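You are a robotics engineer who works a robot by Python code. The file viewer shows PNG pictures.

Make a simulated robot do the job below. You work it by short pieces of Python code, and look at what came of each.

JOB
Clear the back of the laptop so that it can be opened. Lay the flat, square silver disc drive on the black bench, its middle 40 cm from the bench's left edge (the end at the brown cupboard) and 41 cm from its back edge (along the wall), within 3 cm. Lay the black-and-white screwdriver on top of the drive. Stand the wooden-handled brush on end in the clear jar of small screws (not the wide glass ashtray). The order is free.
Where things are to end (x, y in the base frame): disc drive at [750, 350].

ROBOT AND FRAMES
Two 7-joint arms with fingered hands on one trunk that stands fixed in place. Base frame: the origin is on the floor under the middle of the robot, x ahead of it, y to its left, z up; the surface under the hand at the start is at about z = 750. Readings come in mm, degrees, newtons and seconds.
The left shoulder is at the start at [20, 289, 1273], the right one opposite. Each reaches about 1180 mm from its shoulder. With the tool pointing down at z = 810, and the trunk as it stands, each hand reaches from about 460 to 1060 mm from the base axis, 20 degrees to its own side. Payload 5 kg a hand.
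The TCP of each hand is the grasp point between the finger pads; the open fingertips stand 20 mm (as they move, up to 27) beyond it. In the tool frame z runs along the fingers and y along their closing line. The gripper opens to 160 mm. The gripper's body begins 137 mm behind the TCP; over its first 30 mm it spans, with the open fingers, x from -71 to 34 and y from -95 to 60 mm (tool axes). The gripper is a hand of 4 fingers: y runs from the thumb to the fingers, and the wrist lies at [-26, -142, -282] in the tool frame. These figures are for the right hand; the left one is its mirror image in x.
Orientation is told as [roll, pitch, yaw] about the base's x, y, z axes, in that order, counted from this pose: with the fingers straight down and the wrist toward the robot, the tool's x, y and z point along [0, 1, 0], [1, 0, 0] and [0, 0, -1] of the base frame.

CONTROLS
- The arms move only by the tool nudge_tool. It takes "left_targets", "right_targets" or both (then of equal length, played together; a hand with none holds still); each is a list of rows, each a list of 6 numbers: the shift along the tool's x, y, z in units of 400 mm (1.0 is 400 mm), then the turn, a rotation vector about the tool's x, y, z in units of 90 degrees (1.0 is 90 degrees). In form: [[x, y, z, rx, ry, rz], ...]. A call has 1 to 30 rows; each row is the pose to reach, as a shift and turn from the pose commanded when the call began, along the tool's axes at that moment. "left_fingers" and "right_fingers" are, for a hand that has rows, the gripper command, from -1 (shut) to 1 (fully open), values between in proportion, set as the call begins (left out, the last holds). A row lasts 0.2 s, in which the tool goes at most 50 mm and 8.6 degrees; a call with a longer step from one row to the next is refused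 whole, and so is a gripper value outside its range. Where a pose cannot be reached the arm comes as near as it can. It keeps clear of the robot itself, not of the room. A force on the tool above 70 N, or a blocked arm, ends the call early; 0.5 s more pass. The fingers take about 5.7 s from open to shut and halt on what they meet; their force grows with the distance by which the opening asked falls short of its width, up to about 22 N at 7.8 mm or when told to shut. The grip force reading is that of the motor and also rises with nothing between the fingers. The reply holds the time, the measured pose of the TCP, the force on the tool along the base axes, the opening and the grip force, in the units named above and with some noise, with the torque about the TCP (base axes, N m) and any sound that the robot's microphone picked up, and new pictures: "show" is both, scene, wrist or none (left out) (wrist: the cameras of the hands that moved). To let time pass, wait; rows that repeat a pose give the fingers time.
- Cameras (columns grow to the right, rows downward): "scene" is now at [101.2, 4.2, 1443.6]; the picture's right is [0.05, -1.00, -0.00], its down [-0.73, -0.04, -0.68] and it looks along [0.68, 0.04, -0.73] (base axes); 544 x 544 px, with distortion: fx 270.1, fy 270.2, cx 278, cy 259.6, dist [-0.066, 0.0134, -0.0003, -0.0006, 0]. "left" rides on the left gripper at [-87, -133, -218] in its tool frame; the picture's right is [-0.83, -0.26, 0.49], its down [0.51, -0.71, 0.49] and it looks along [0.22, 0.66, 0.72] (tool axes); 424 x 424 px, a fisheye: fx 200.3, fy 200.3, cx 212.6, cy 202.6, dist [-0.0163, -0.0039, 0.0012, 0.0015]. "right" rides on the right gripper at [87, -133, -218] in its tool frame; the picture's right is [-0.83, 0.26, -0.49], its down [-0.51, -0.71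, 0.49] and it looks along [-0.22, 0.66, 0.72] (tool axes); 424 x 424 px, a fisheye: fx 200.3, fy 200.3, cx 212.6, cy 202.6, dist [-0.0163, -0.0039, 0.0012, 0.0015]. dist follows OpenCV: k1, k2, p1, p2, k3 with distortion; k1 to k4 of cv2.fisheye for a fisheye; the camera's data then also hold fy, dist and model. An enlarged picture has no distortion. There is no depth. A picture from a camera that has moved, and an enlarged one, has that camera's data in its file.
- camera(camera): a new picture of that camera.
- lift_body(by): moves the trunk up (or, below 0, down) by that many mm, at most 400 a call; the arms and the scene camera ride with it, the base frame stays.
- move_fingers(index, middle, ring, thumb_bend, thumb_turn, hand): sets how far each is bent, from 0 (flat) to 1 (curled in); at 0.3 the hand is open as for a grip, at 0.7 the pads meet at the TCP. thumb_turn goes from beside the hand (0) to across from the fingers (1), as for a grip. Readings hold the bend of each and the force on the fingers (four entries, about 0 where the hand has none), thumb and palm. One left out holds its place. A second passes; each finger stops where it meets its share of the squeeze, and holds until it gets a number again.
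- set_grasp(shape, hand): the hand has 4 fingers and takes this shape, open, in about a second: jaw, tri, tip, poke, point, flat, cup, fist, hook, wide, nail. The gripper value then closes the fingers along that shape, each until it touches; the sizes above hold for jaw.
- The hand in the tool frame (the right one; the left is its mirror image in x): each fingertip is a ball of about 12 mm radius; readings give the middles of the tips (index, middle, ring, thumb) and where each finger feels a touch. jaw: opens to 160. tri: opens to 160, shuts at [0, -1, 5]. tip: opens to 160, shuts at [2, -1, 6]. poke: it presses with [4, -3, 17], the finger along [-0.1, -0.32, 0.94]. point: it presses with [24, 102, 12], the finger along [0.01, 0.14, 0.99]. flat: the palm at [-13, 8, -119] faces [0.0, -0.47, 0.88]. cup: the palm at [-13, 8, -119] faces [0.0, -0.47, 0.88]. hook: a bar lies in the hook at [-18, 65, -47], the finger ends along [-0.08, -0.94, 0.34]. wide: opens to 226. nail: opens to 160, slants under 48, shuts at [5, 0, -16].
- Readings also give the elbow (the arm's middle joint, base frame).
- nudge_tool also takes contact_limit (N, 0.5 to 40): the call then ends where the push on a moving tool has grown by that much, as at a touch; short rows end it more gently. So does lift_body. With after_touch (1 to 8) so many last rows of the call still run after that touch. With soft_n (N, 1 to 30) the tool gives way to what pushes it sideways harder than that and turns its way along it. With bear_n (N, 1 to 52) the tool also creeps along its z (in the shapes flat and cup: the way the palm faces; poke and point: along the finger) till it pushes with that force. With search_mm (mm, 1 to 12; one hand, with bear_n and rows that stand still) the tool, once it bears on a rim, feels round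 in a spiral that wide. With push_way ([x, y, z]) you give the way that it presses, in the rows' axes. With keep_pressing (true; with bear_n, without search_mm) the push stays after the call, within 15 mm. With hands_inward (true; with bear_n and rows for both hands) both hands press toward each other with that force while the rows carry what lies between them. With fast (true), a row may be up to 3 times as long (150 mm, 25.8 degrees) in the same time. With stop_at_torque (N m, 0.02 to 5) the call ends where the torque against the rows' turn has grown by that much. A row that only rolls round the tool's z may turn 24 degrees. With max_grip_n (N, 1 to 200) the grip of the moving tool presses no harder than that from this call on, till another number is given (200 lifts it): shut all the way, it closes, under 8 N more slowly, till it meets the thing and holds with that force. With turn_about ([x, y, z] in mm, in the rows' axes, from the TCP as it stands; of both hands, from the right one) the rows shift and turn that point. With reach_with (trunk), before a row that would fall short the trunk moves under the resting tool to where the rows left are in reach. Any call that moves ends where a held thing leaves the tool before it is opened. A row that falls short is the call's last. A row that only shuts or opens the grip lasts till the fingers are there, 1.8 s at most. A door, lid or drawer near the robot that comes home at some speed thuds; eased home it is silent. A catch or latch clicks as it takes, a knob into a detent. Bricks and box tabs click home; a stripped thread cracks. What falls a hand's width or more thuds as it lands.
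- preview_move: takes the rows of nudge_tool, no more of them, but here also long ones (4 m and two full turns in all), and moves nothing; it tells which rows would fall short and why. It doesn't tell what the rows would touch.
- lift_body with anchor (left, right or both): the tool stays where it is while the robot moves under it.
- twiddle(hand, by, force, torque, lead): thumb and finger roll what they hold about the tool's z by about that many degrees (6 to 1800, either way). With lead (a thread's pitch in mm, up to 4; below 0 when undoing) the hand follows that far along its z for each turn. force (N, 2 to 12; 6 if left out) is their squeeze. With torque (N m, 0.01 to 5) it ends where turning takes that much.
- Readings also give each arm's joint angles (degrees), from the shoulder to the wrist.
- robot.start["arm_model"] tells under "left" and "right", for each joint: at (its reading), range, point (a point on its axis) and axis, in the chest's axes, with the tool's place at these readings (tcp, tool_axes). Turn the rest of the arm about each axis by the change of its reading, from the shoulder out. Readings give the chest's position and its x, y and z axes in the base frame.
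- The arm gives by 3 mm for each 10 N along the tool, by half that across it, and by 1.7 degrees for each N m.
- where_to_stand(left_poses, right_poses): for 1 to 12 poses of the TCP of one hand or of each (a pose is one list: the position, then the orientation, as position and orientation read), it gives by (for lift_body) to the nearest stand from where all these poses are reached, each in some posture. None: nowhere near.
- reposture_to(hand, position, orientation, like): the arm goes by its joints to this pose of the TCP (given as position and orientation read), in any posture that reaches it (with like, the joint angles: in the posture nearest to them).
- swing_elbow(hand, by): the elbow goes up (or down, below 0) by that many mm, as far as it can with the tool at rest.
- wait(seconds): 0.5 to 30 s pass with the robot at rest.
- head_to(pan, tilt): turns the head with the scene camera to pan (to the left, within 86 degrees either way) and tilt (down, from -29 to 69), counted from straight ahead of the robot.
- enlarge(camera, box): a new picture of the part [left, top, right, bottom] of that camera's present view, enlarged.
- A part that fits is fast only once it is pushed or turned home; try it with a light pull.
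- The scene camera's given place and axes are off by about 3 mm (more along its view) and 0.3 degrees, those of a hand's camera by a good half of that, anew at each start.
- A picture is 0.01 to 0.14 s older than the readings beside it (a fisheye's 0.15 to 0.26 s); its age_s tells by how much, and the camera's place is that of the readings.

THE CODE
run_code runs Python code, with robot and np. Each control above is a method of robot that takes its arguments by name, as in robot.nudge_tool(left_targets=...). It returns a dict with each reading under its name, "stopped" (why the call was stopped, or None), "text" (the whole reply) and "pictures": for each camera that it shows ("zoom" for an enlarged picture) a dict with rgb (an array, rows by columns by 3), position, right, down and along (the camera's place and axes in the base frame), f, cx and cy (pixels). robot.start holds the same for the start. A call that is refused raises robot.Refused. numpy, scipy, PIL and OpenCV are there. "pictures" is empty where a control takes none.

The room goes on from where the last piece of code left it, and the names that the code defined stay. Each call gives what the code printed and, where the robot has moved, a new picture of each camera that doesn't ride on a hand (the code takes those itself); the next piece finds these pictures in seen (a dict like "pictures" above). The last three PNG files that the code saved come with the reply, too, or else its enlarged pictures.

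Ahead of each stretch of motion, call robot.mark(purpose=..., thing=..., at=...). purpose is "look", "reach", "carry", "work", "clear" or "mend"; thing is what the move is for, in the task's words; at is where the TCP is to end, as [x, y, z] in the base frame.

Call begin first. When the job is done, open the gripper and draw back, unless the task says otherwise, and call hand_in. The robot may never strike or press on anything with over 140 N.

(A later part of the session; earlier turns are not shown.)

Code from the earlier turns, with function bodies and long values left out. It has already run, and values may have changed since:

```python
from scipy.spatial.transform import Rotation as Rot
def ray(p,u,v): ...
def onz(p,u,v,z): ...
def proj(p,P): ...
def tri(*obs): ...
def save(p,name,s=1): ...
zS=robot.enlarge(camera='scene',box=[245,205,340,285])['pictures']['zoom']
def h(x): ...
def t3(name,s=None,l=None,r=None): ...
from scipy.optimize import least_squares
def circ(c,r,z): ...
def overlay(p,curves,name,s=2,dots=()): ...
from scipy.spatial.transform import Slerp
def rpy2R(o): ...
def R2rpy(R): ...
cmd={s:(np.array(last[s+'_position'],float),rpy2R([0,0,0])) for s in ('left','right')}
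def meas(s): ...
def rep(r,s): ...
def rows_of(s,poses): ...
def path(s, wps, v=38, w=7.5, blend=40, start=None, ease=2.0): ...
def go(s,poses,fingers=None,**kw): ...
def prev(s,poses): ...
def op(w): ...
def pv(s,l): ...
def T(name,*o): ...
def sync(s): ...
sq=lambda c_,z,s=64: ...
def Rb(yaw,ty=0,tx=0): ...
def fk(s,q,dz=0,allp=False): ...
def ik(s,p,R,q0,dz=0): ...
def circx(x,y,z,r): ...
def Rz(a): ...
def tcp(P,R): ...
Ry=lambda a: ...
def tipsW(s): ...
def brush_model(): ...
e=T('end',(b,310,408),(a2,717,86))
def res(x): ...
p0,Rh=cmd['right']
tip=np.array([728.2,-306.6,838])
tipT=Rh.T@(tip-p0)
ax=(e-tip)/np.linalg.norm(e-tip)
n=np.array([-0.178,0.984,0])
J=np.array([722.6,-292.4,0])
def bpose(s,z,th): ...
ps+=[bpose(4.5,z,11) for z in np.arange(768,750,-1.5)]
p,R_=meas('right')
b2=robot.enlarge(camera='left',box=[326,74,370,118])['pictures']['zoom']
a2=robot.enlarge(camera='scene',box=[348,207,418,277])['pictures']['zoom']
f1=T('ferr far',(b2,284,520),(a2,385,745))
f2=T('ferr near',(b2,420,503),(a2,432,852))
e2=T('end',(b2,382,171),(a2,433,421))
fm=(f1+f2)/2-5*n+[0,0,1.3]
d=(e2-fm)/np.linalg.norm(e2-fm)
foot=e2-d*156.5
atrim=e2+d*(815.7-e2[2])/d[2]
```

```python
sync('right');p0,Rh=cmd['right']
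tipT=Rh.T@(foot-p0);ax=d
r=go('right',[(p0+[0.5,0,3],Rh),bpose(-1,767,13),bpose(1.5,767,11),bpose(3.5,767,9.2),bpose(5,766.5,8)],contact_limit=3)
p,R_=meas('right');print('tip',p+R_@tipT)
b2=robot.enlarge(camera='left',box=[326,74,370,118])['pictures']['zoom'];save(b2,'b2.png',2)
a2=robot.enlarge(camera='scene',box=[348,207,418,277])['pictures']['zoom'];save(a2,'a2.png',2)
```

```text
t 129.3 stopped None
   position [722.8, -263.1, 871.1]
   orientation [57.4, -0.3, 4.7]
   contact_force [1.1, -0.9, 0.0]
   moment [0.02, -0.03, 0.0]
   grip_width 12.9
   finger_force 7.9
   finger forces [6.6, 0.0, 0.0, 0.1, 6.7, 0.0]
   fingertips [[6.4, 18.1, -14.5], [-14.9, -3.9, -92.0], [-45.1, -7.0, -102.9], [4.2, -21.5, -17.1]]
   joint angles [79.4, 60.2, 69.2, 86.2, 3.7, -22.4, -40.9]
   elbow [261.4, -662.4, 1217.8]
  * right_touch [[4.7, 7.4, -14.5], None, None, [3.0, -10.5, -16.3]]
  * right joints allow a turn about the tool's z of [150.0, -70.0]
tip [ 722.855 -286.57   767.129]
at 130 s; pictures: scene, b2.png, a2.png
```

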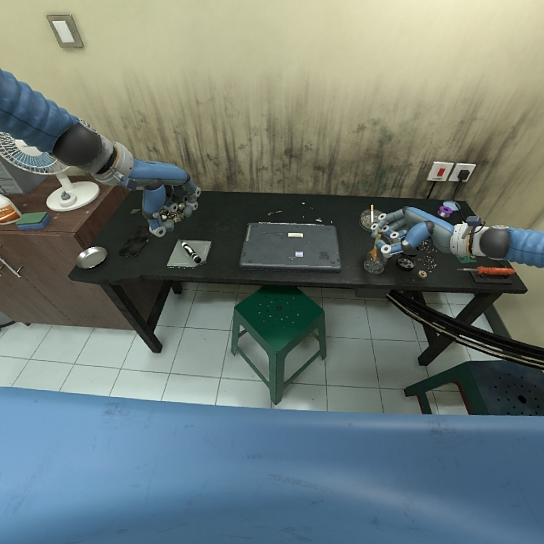

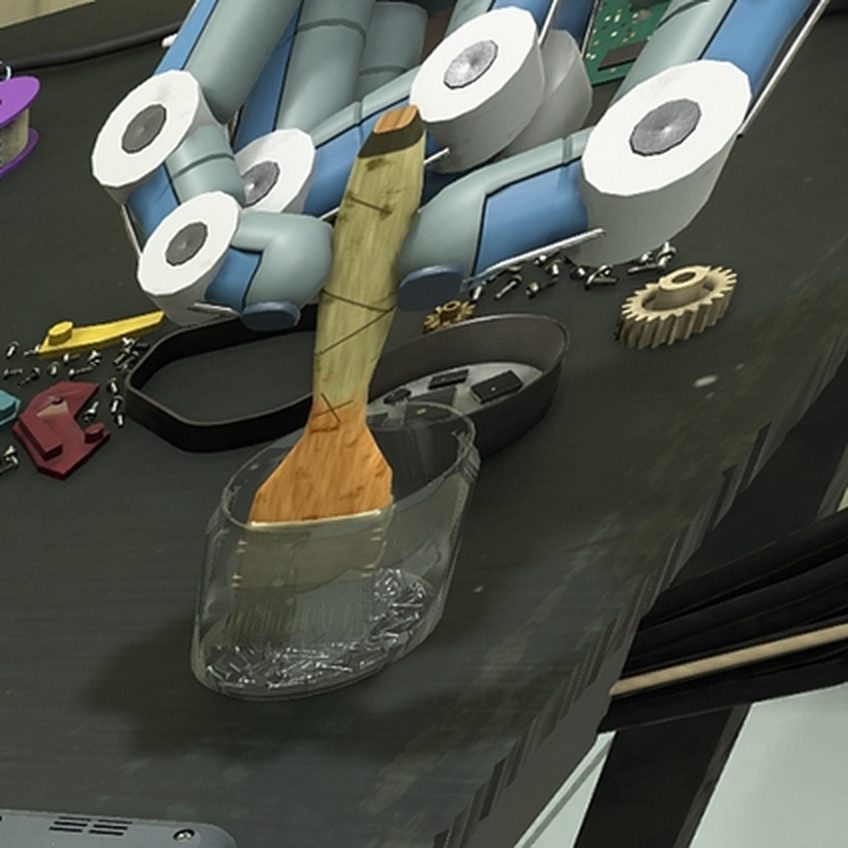

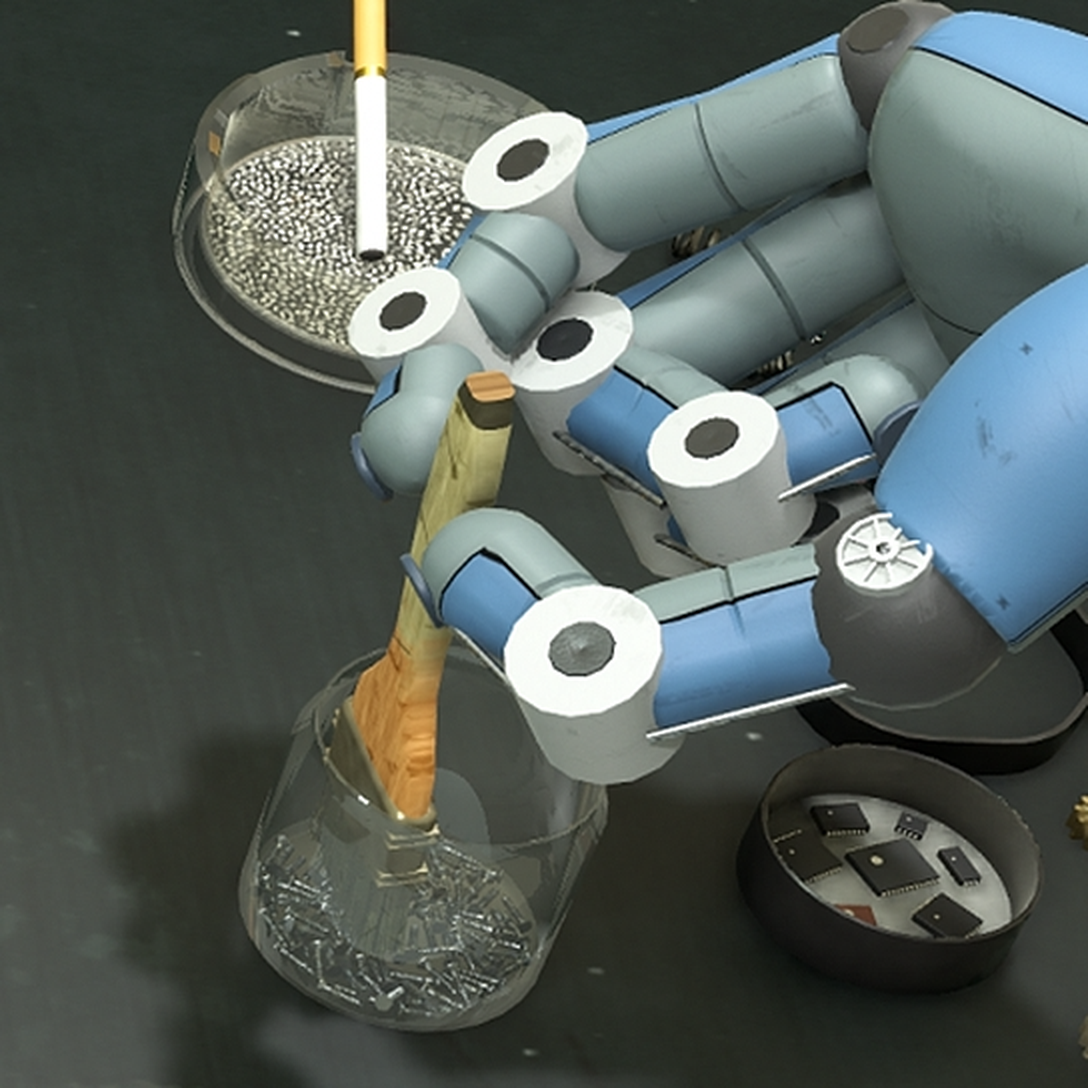

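```python
f1=T('ferr far',(b2,247,524),(a2,345,703));f2=T('ferr near',(b2,382,513),(a2,394,818))
e2=T('end',(b2,396,119),(a2,490,386))
rA=[(410,645),(345,670),(314,720),(331,770),(386,815),(506,845),(576,825),(604,785)]
rB=[(410,402),(460,413),(474,438),(438,479),(370,513),(280,532),(230,518),(224,496),(255,456)]
f=least_squares(res,[724,-296,812,30]);print(f.x,np.round(f.fun,1));J2=np.r_[f.x[:2],0]
fm=(f1+f2)/2-5*n+[0,0,.5];d=(e2-fm)/np.linalg.norm(e2-fm);w_=np.array([0.984,0.178,0]);print('lean',np.degrees(np.arcsin(d@n)),np.degrees(np.arcsin(d@w_)))
foot=e2-d*156.5;print('foot',foot,(foot-J2)@n,(foot-J2)@w_)
atrim=e2+d*(815.7-e2[2])/d[2];print('axis at rim',atrim,(atrim-J2)@n,(atrim-J2)@w_)
```

```text
ferr far [ 739.7 -269.2  811.6] [0.8, 0.8]
ferr near [ 705.5 -273.5  810.6] [0.1, 0.1]
end [ 718.3 -266.1  920.4] [0.1, 0.1]
[ 723.813 -289.626  815.675   30.124] [-0.1 -0.6  0.5  0.7 -0.   0.   0.3  0.1  0.2 -0.4  0.2 -0.4 -0.8  0.3
  0.1 -0.1  0. ]
lean 5.73461925131779 -1.7268736483951062
foot [ 725.725 -280.649  764.755] 8.493300410978113 3.4789180935001713
axis at rim [ 723.294 -275.887  815.7  ] 13.611756916305914 1.9352476887729082
at 130 s; pictures: none, as the robot has not moved
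```

```python
sync('right');p0,Rh=cmd['right'];J=J2
tipT=Rh.T@(foot-p0);ax=d
b1=bpose(6,764,7)
mid=((p0+b1[0])/2,Slerp([0,1],Rot.from_matrix([Rh,b1[1]]))(0.5).as_matrix())
r=go('right',[mid,b1]+[bpose(6,z,7) for z in (763,762,761.2,760.4,759.6,758.8,758)],contact_limit=1.8)
p,R_=meas('right');print('tip',p+R_@tipT);W=tipsW('right')
b2=robot.enlarge(camera='left',box=[326,74,370,118])['pictures']['zoom'];save(b2,'b2.png',2)
a2=robot.enlarge(camera='scene',box=[348,207,418,277])['pictures']['zoom'];save(a2,'a2.png',2)
```

```text
t 135.3 stopped stopped in row 8 (right hand): the force on the tool changed by as much as was asked; the commanded pose now lies on the row's line, as far along as the tool got
   position [722.0, -262.9, 867.0]
   orientation [56.2, 1.5, 4.7]
   contact_force [-0.5, 0.2, 1.2]
   moment [-0.03, -0.01, 0.03]
   grip_width 14.0
   finger_force 7.8
   finger forces [7.2, 0.1, 0.0, 0.1, 7.3, 0.1]
   fingertips [[6.4, 18.1, -14.5], [-14.9, -3.9, -92.0], [-45.1, -7.0, -102.9], [3.5, -22.0, -17.8]]
   joint angles [82.3, 59.6, 65.7, 86.4, 2.1, -21.6, -37.8]
   elbow [268.2, -658.2, 1224.7]
  * right_touch [[4.9, 7.8, -15.4], None, None, [3.9, -11.0, -17.5]]
  * right joints allow a turn about the tool's z of [150.0, -70.0]
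  * stopped in row 8 (right hand) the force on the tool changed by as much as was asked; the commanded pose now lies on the row's line, as far along as the tool got
tip [ 721.787 -282.938  761.055]
tips [ 741.1 -269.8  879.9] [ 701.5 -277.5  880.4]
touch [array([ 730.9, -272.3,  879.4]), array([ 712.4, -276.1,  880.3])]
at 136 s; pictures: scene, b2.png, a2.png
```

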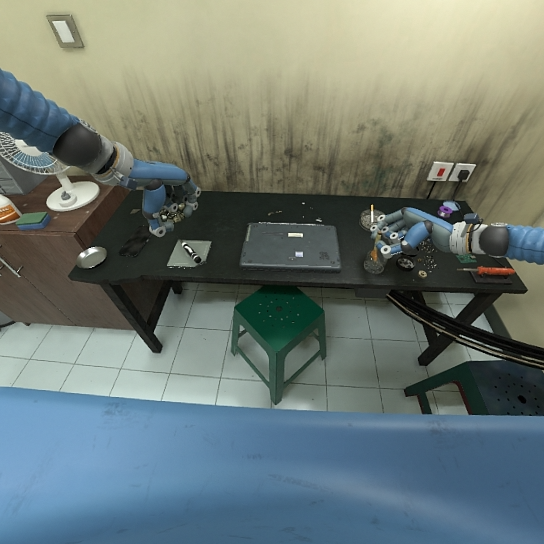

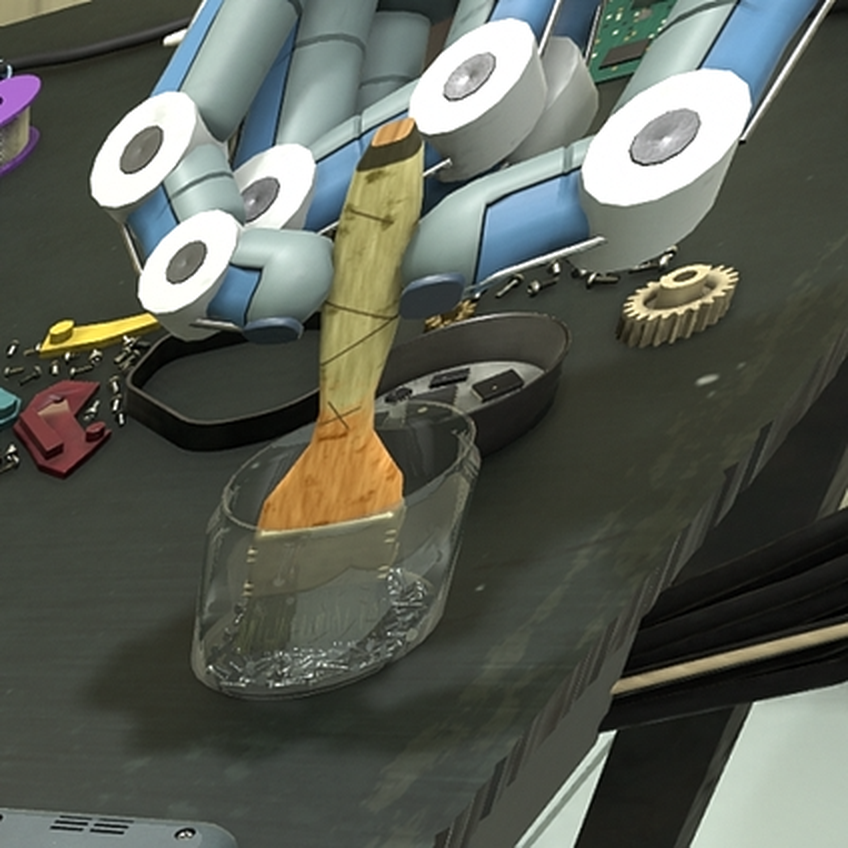

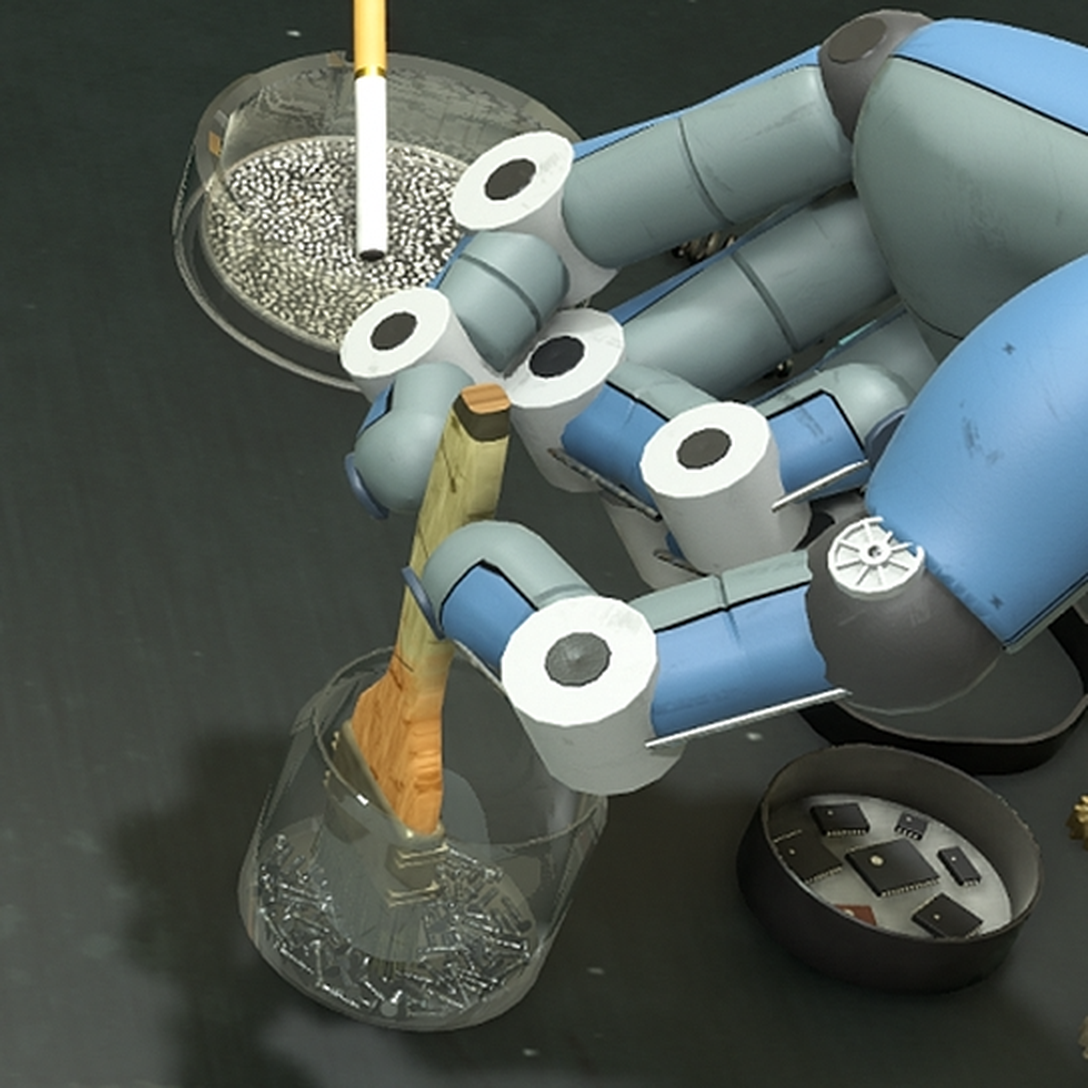

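```python
robot.mark(purpose='clear',thing='brush',at=[720,-370,1020])
sync('right')
r=go('right',[cmd['right']]*4,fingers=op(42))
b2=robot.enlarge(camera='left',box=[326,74,370,118])['pictures']['zoom'];save(b2,'b2.png',2)
a2=robot.enlarge(camera='scene',box=[348,207,418,277])['pictures']['zoom'];save(a2,'a2.png',2)
```

```text
t 137.7 stopped None
   position [722.1, -262.6, 866.9]
   orientation [56.2, 1.5, 4.7]
   contact_force [0.3, 0.0, 0.6]
   moment [-0.01, -0.03, 0.0]
   grip_width 40.7
   finger_force 0.1
   finger forces [0.1, 0.1, 0.1, 0.0, 0.0, 0.0]
   fingertips [[4.3, 33.5, -14.9], [-16.5, -5.9, -73.8], [-45.4, -10.9, -86.1], [2.9, -35.5, -17.8]]
   joint angles [82.2, 59.6, 65.7, 86.4, 2.2, -21.6, -37.8]
   elbow [268.2, -658.2, 1224.7]
  * left_mean force [-0.2, -0.06, 0.04]
  * right_mean force [0.09, 0.15, 0.21]
  * right joints allow a turn about the tool's z of [150.0, -70.0]
at 138 s; pictures: scene, b2.png, a2.png
```

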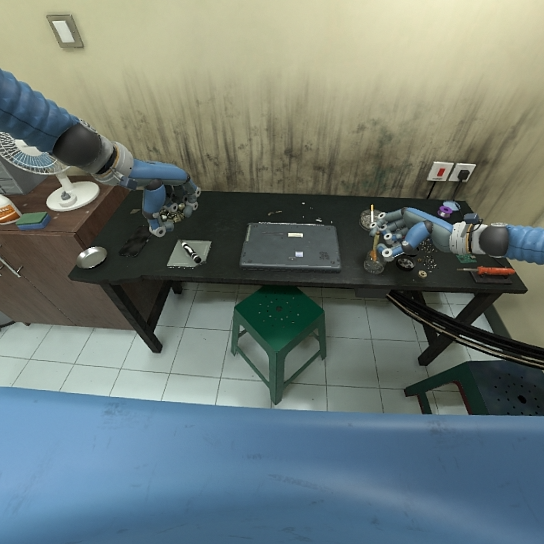

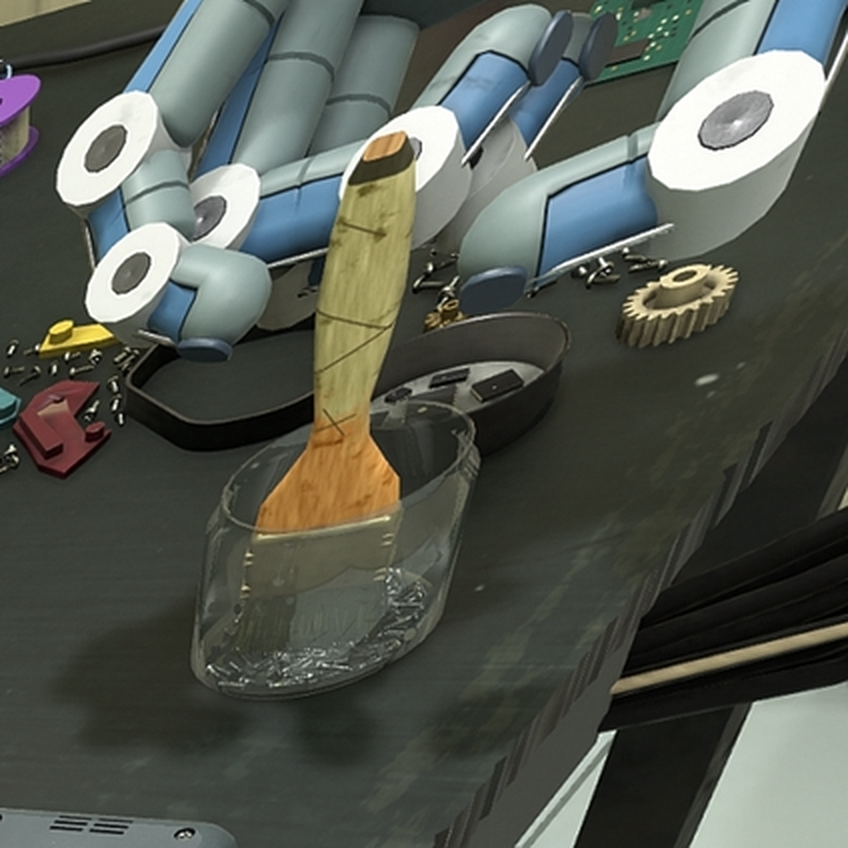

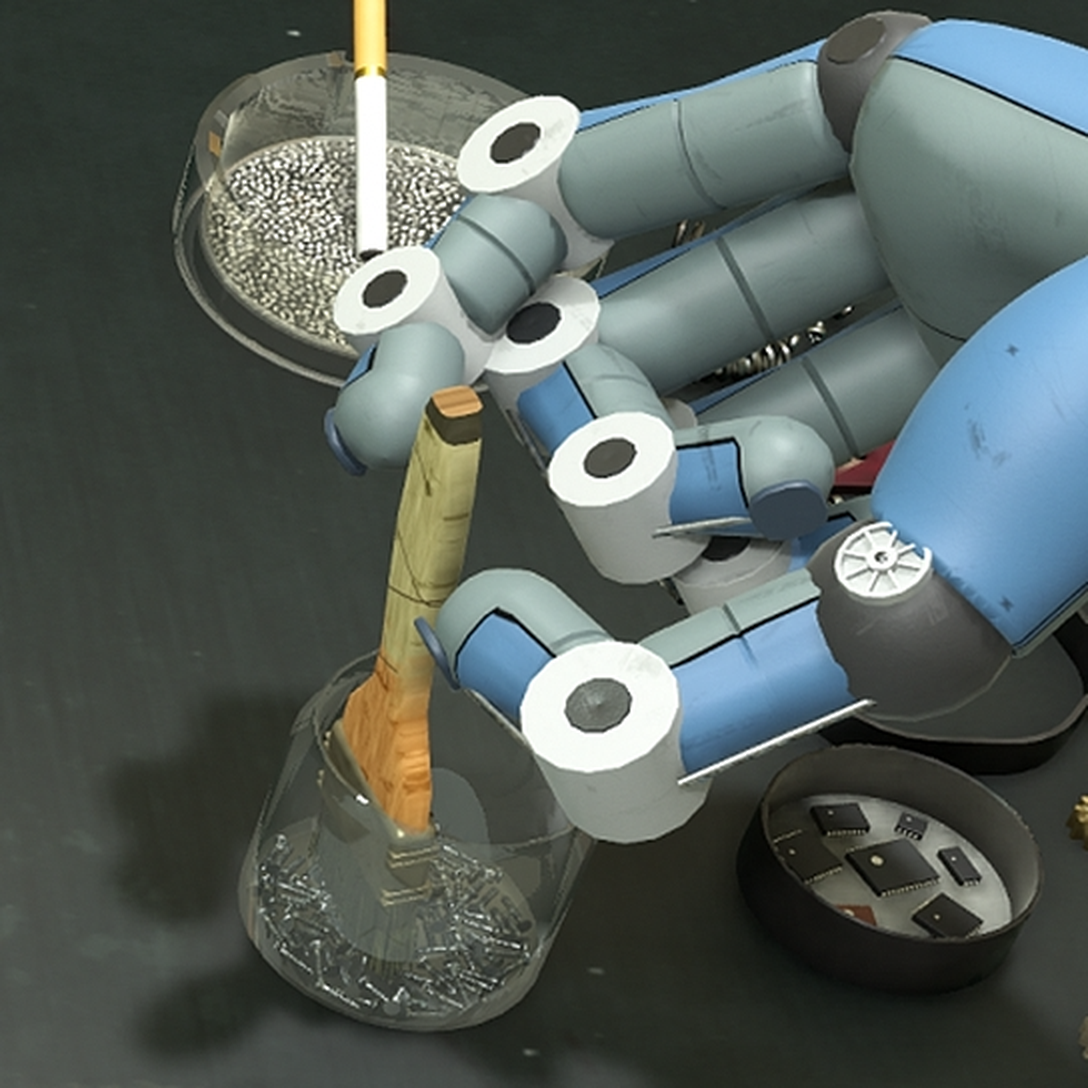

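```python
sync('right');p,R_=cmd['right']
ps=path('right',[(p-n*50+[0,0,35],R_),([705,-385,1020],[35,0,3])],v=24,w=5,blend=20,ease=3)
prev('right',ps)
r=robot.nudge_tool(right_targets=rows_of('right',ps),right_fingers=1,left_targets=[[0]*6]*len(ps),left_fingers=1);rep(r,'right');print(r['left_grip_width'])
b2=robot.enlarge(camera='left',box=[326,74,370,118])['pictures']['zoom'];save(b2,'b2.png',2)
a2=robot.enlarge(camera='scene',box=[230,150,450,370])['pictures']['zoom'];save(a2,'a2.png',2)
a=robot.enlarge(camera='scene',box=[60,140,250,330])['pictures']['zoom'];save(a,'a.png',2)
```

```text
12 every row is in reach
right fingertips at the last pose, as now bent (base frame): [[740.0, -389.0, 1035.0], [702.0, -441.0, 1072.0], [699.0, -473.0, 1066.0], [671.0, -395.0, 1036.0]]
t 141.7 stopped None
   position [704.6, -385.3, 1022.3]
   orientation [34.8, 0.0, 3.0]
   contact_force [-0.2, 0.3, 0.4]
   moment [-0.02, -0.02, -0.02]
   grip_width 150.4
   finger_force 0.1
   finger forces [0.1, 0.0, 0.0, 0.0, 0.1, 0.1]
   fingertips [[-0.5, 89.3, 5.0], [-16.5, -5.9, -73.8], [-45.4, -10.9, -86.1], [0.0, -93.8, 2.9]]
   joint angles [136.2, 60.8, 22.4, 98.4, -27.5, -21.5, -5.9]
   elbow [202.7, -671.8, 1417.1]
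  * left joints allow a turn about the tool's z of [180.0, -360.0]
  * right joints allow a turn about the tool's z of [160.0, -110.0]
143.8
at 143 s; pictures: scene, b2.png, a2.png, a.png
```

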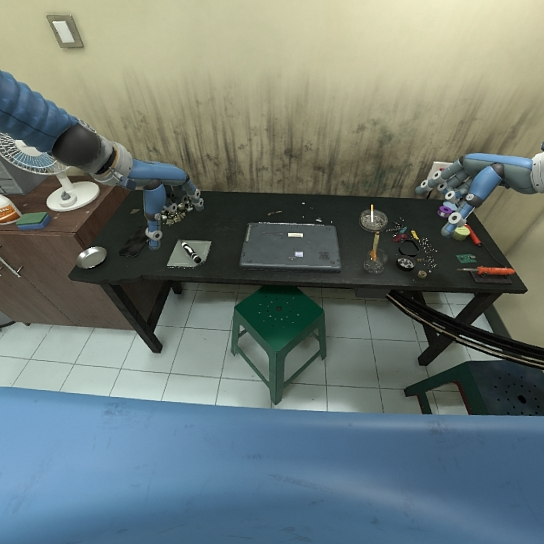

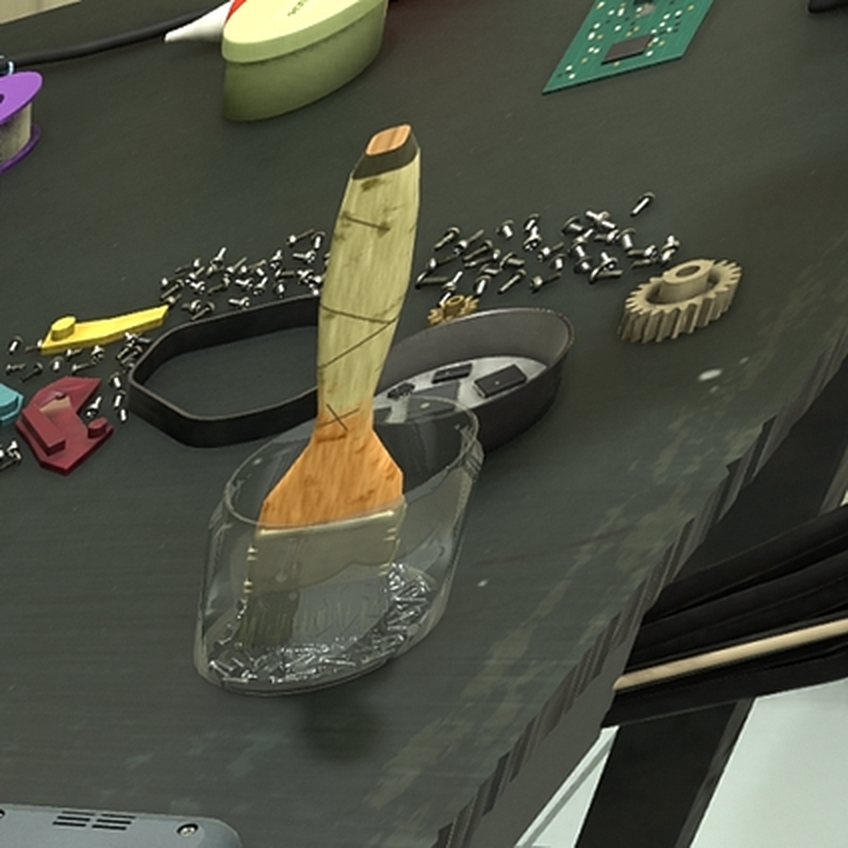

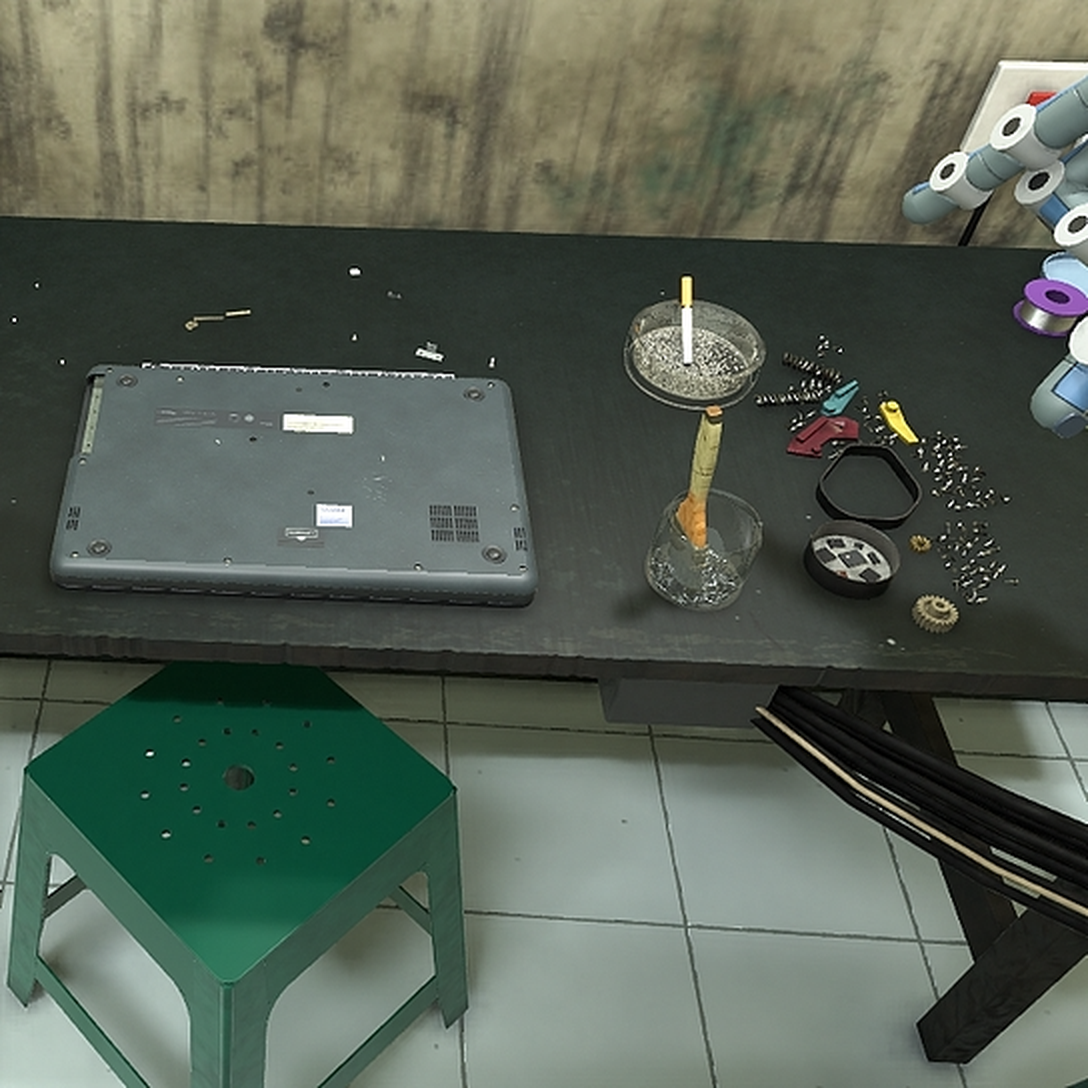

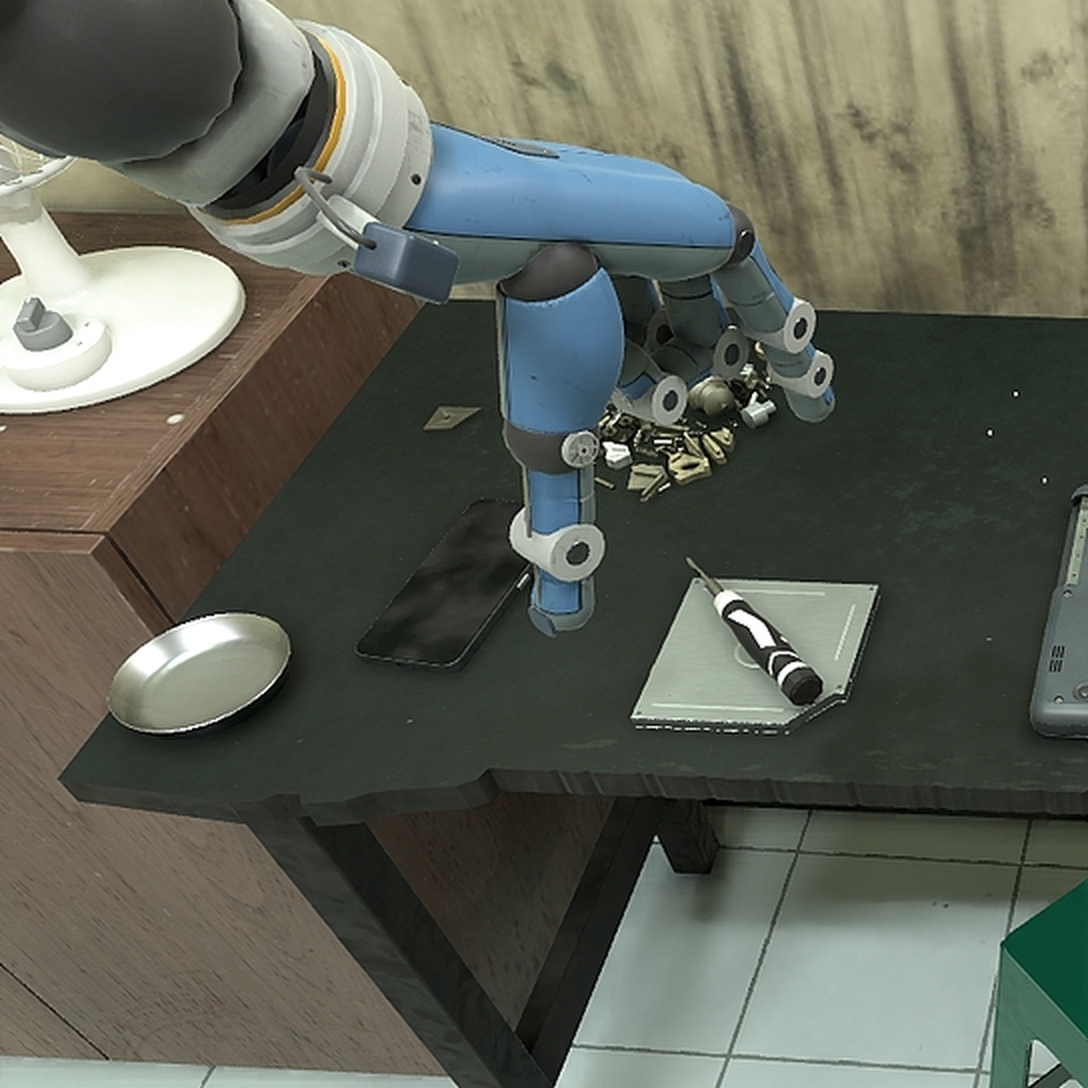

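```python
C=(onz(a,h(631),h(718),763.5)+onz(a,h(878),h(585),763.5))/2
BLc=onz(a,h(424),h(300),754);FLc=onz(a,h(60),h(776),754);Bk=onz(a,h(860),h(312),754)
print(C,BLc,FLc,Bk,'from left',np.interp(C[0],[FLc[0],BLc[0]],[FLc[1],BLc[1]])-C[1],'from back',Bk[0]-C[0])
print('laptop screws',onz(a2,h(227),h(561),780),onz(a2,h(418),h(566),780),'start',onz(zS,h(364),h(757),780),onz(zS,h(820),h(773),780))
z=robot.enlarge(camera='scene',box=[245,205,340,285])['pictures']['zoom'];save(z,'z.png',2)
z=robot.enlarge(camera='left',box=[255,115,325,185])['pictures']['zoom'];save(z,'z2.png',2)
```

```text
[750.655 352.552 763.5  ] [1157.88   761.619  754.   ] [629.718 754.895 754.   ] [1158.784  383.553  754.   ] from left 403.882360463072 from back 408.12834935610977
laptop screws [700.747  41.029 780.   ] [703.013 -91.505 780.   ] start [700.456  40.45  780.   ] [701.25  -91.647 780.   ]
at 145 s; pictures: z.png, z2.png
```

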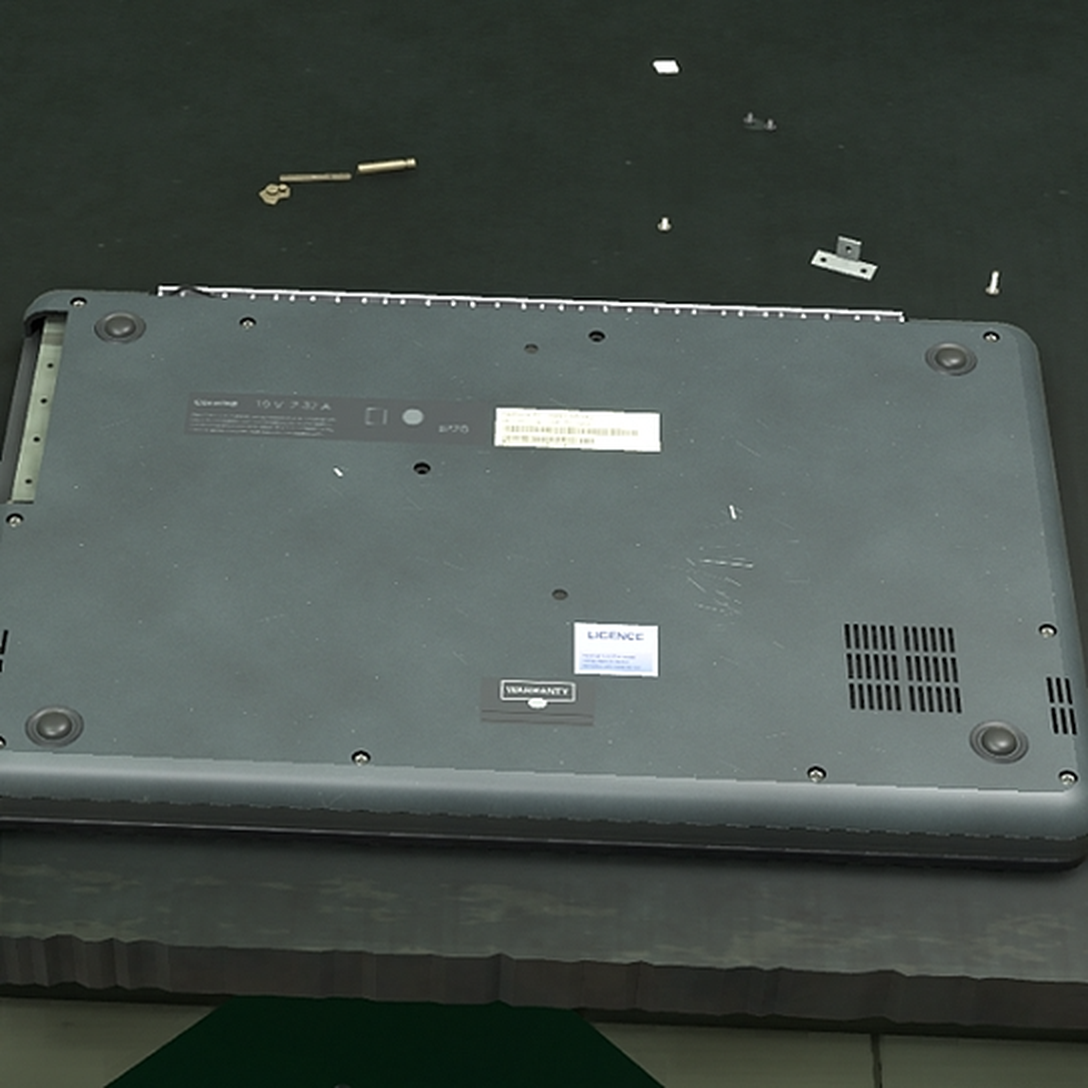

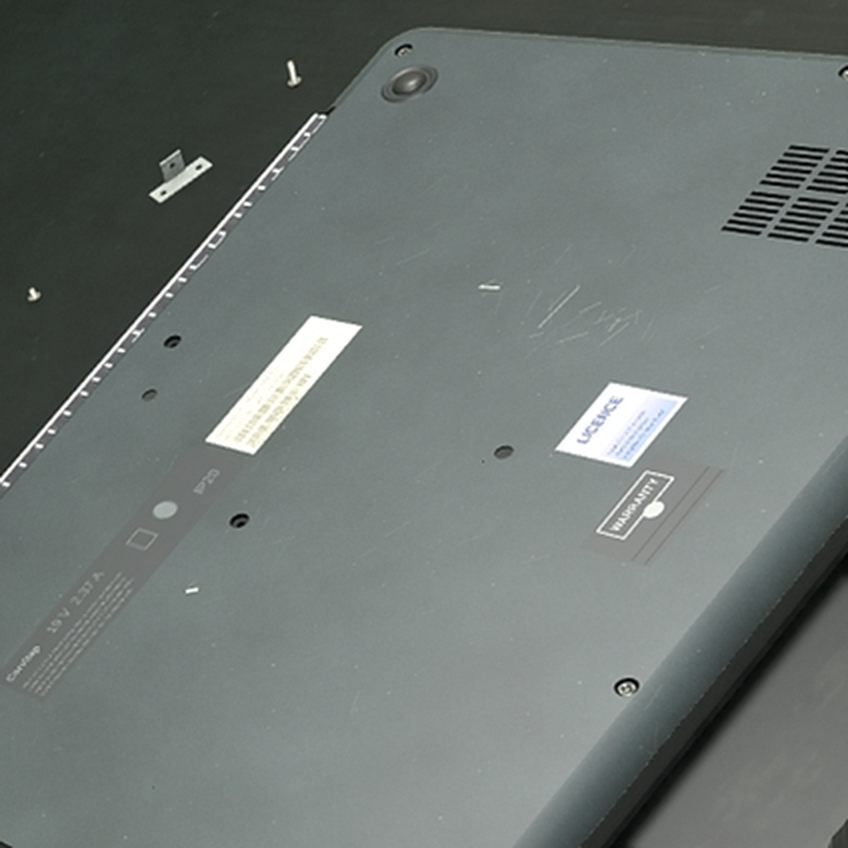

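Request:
hand_in()

```text
Handed in.
```

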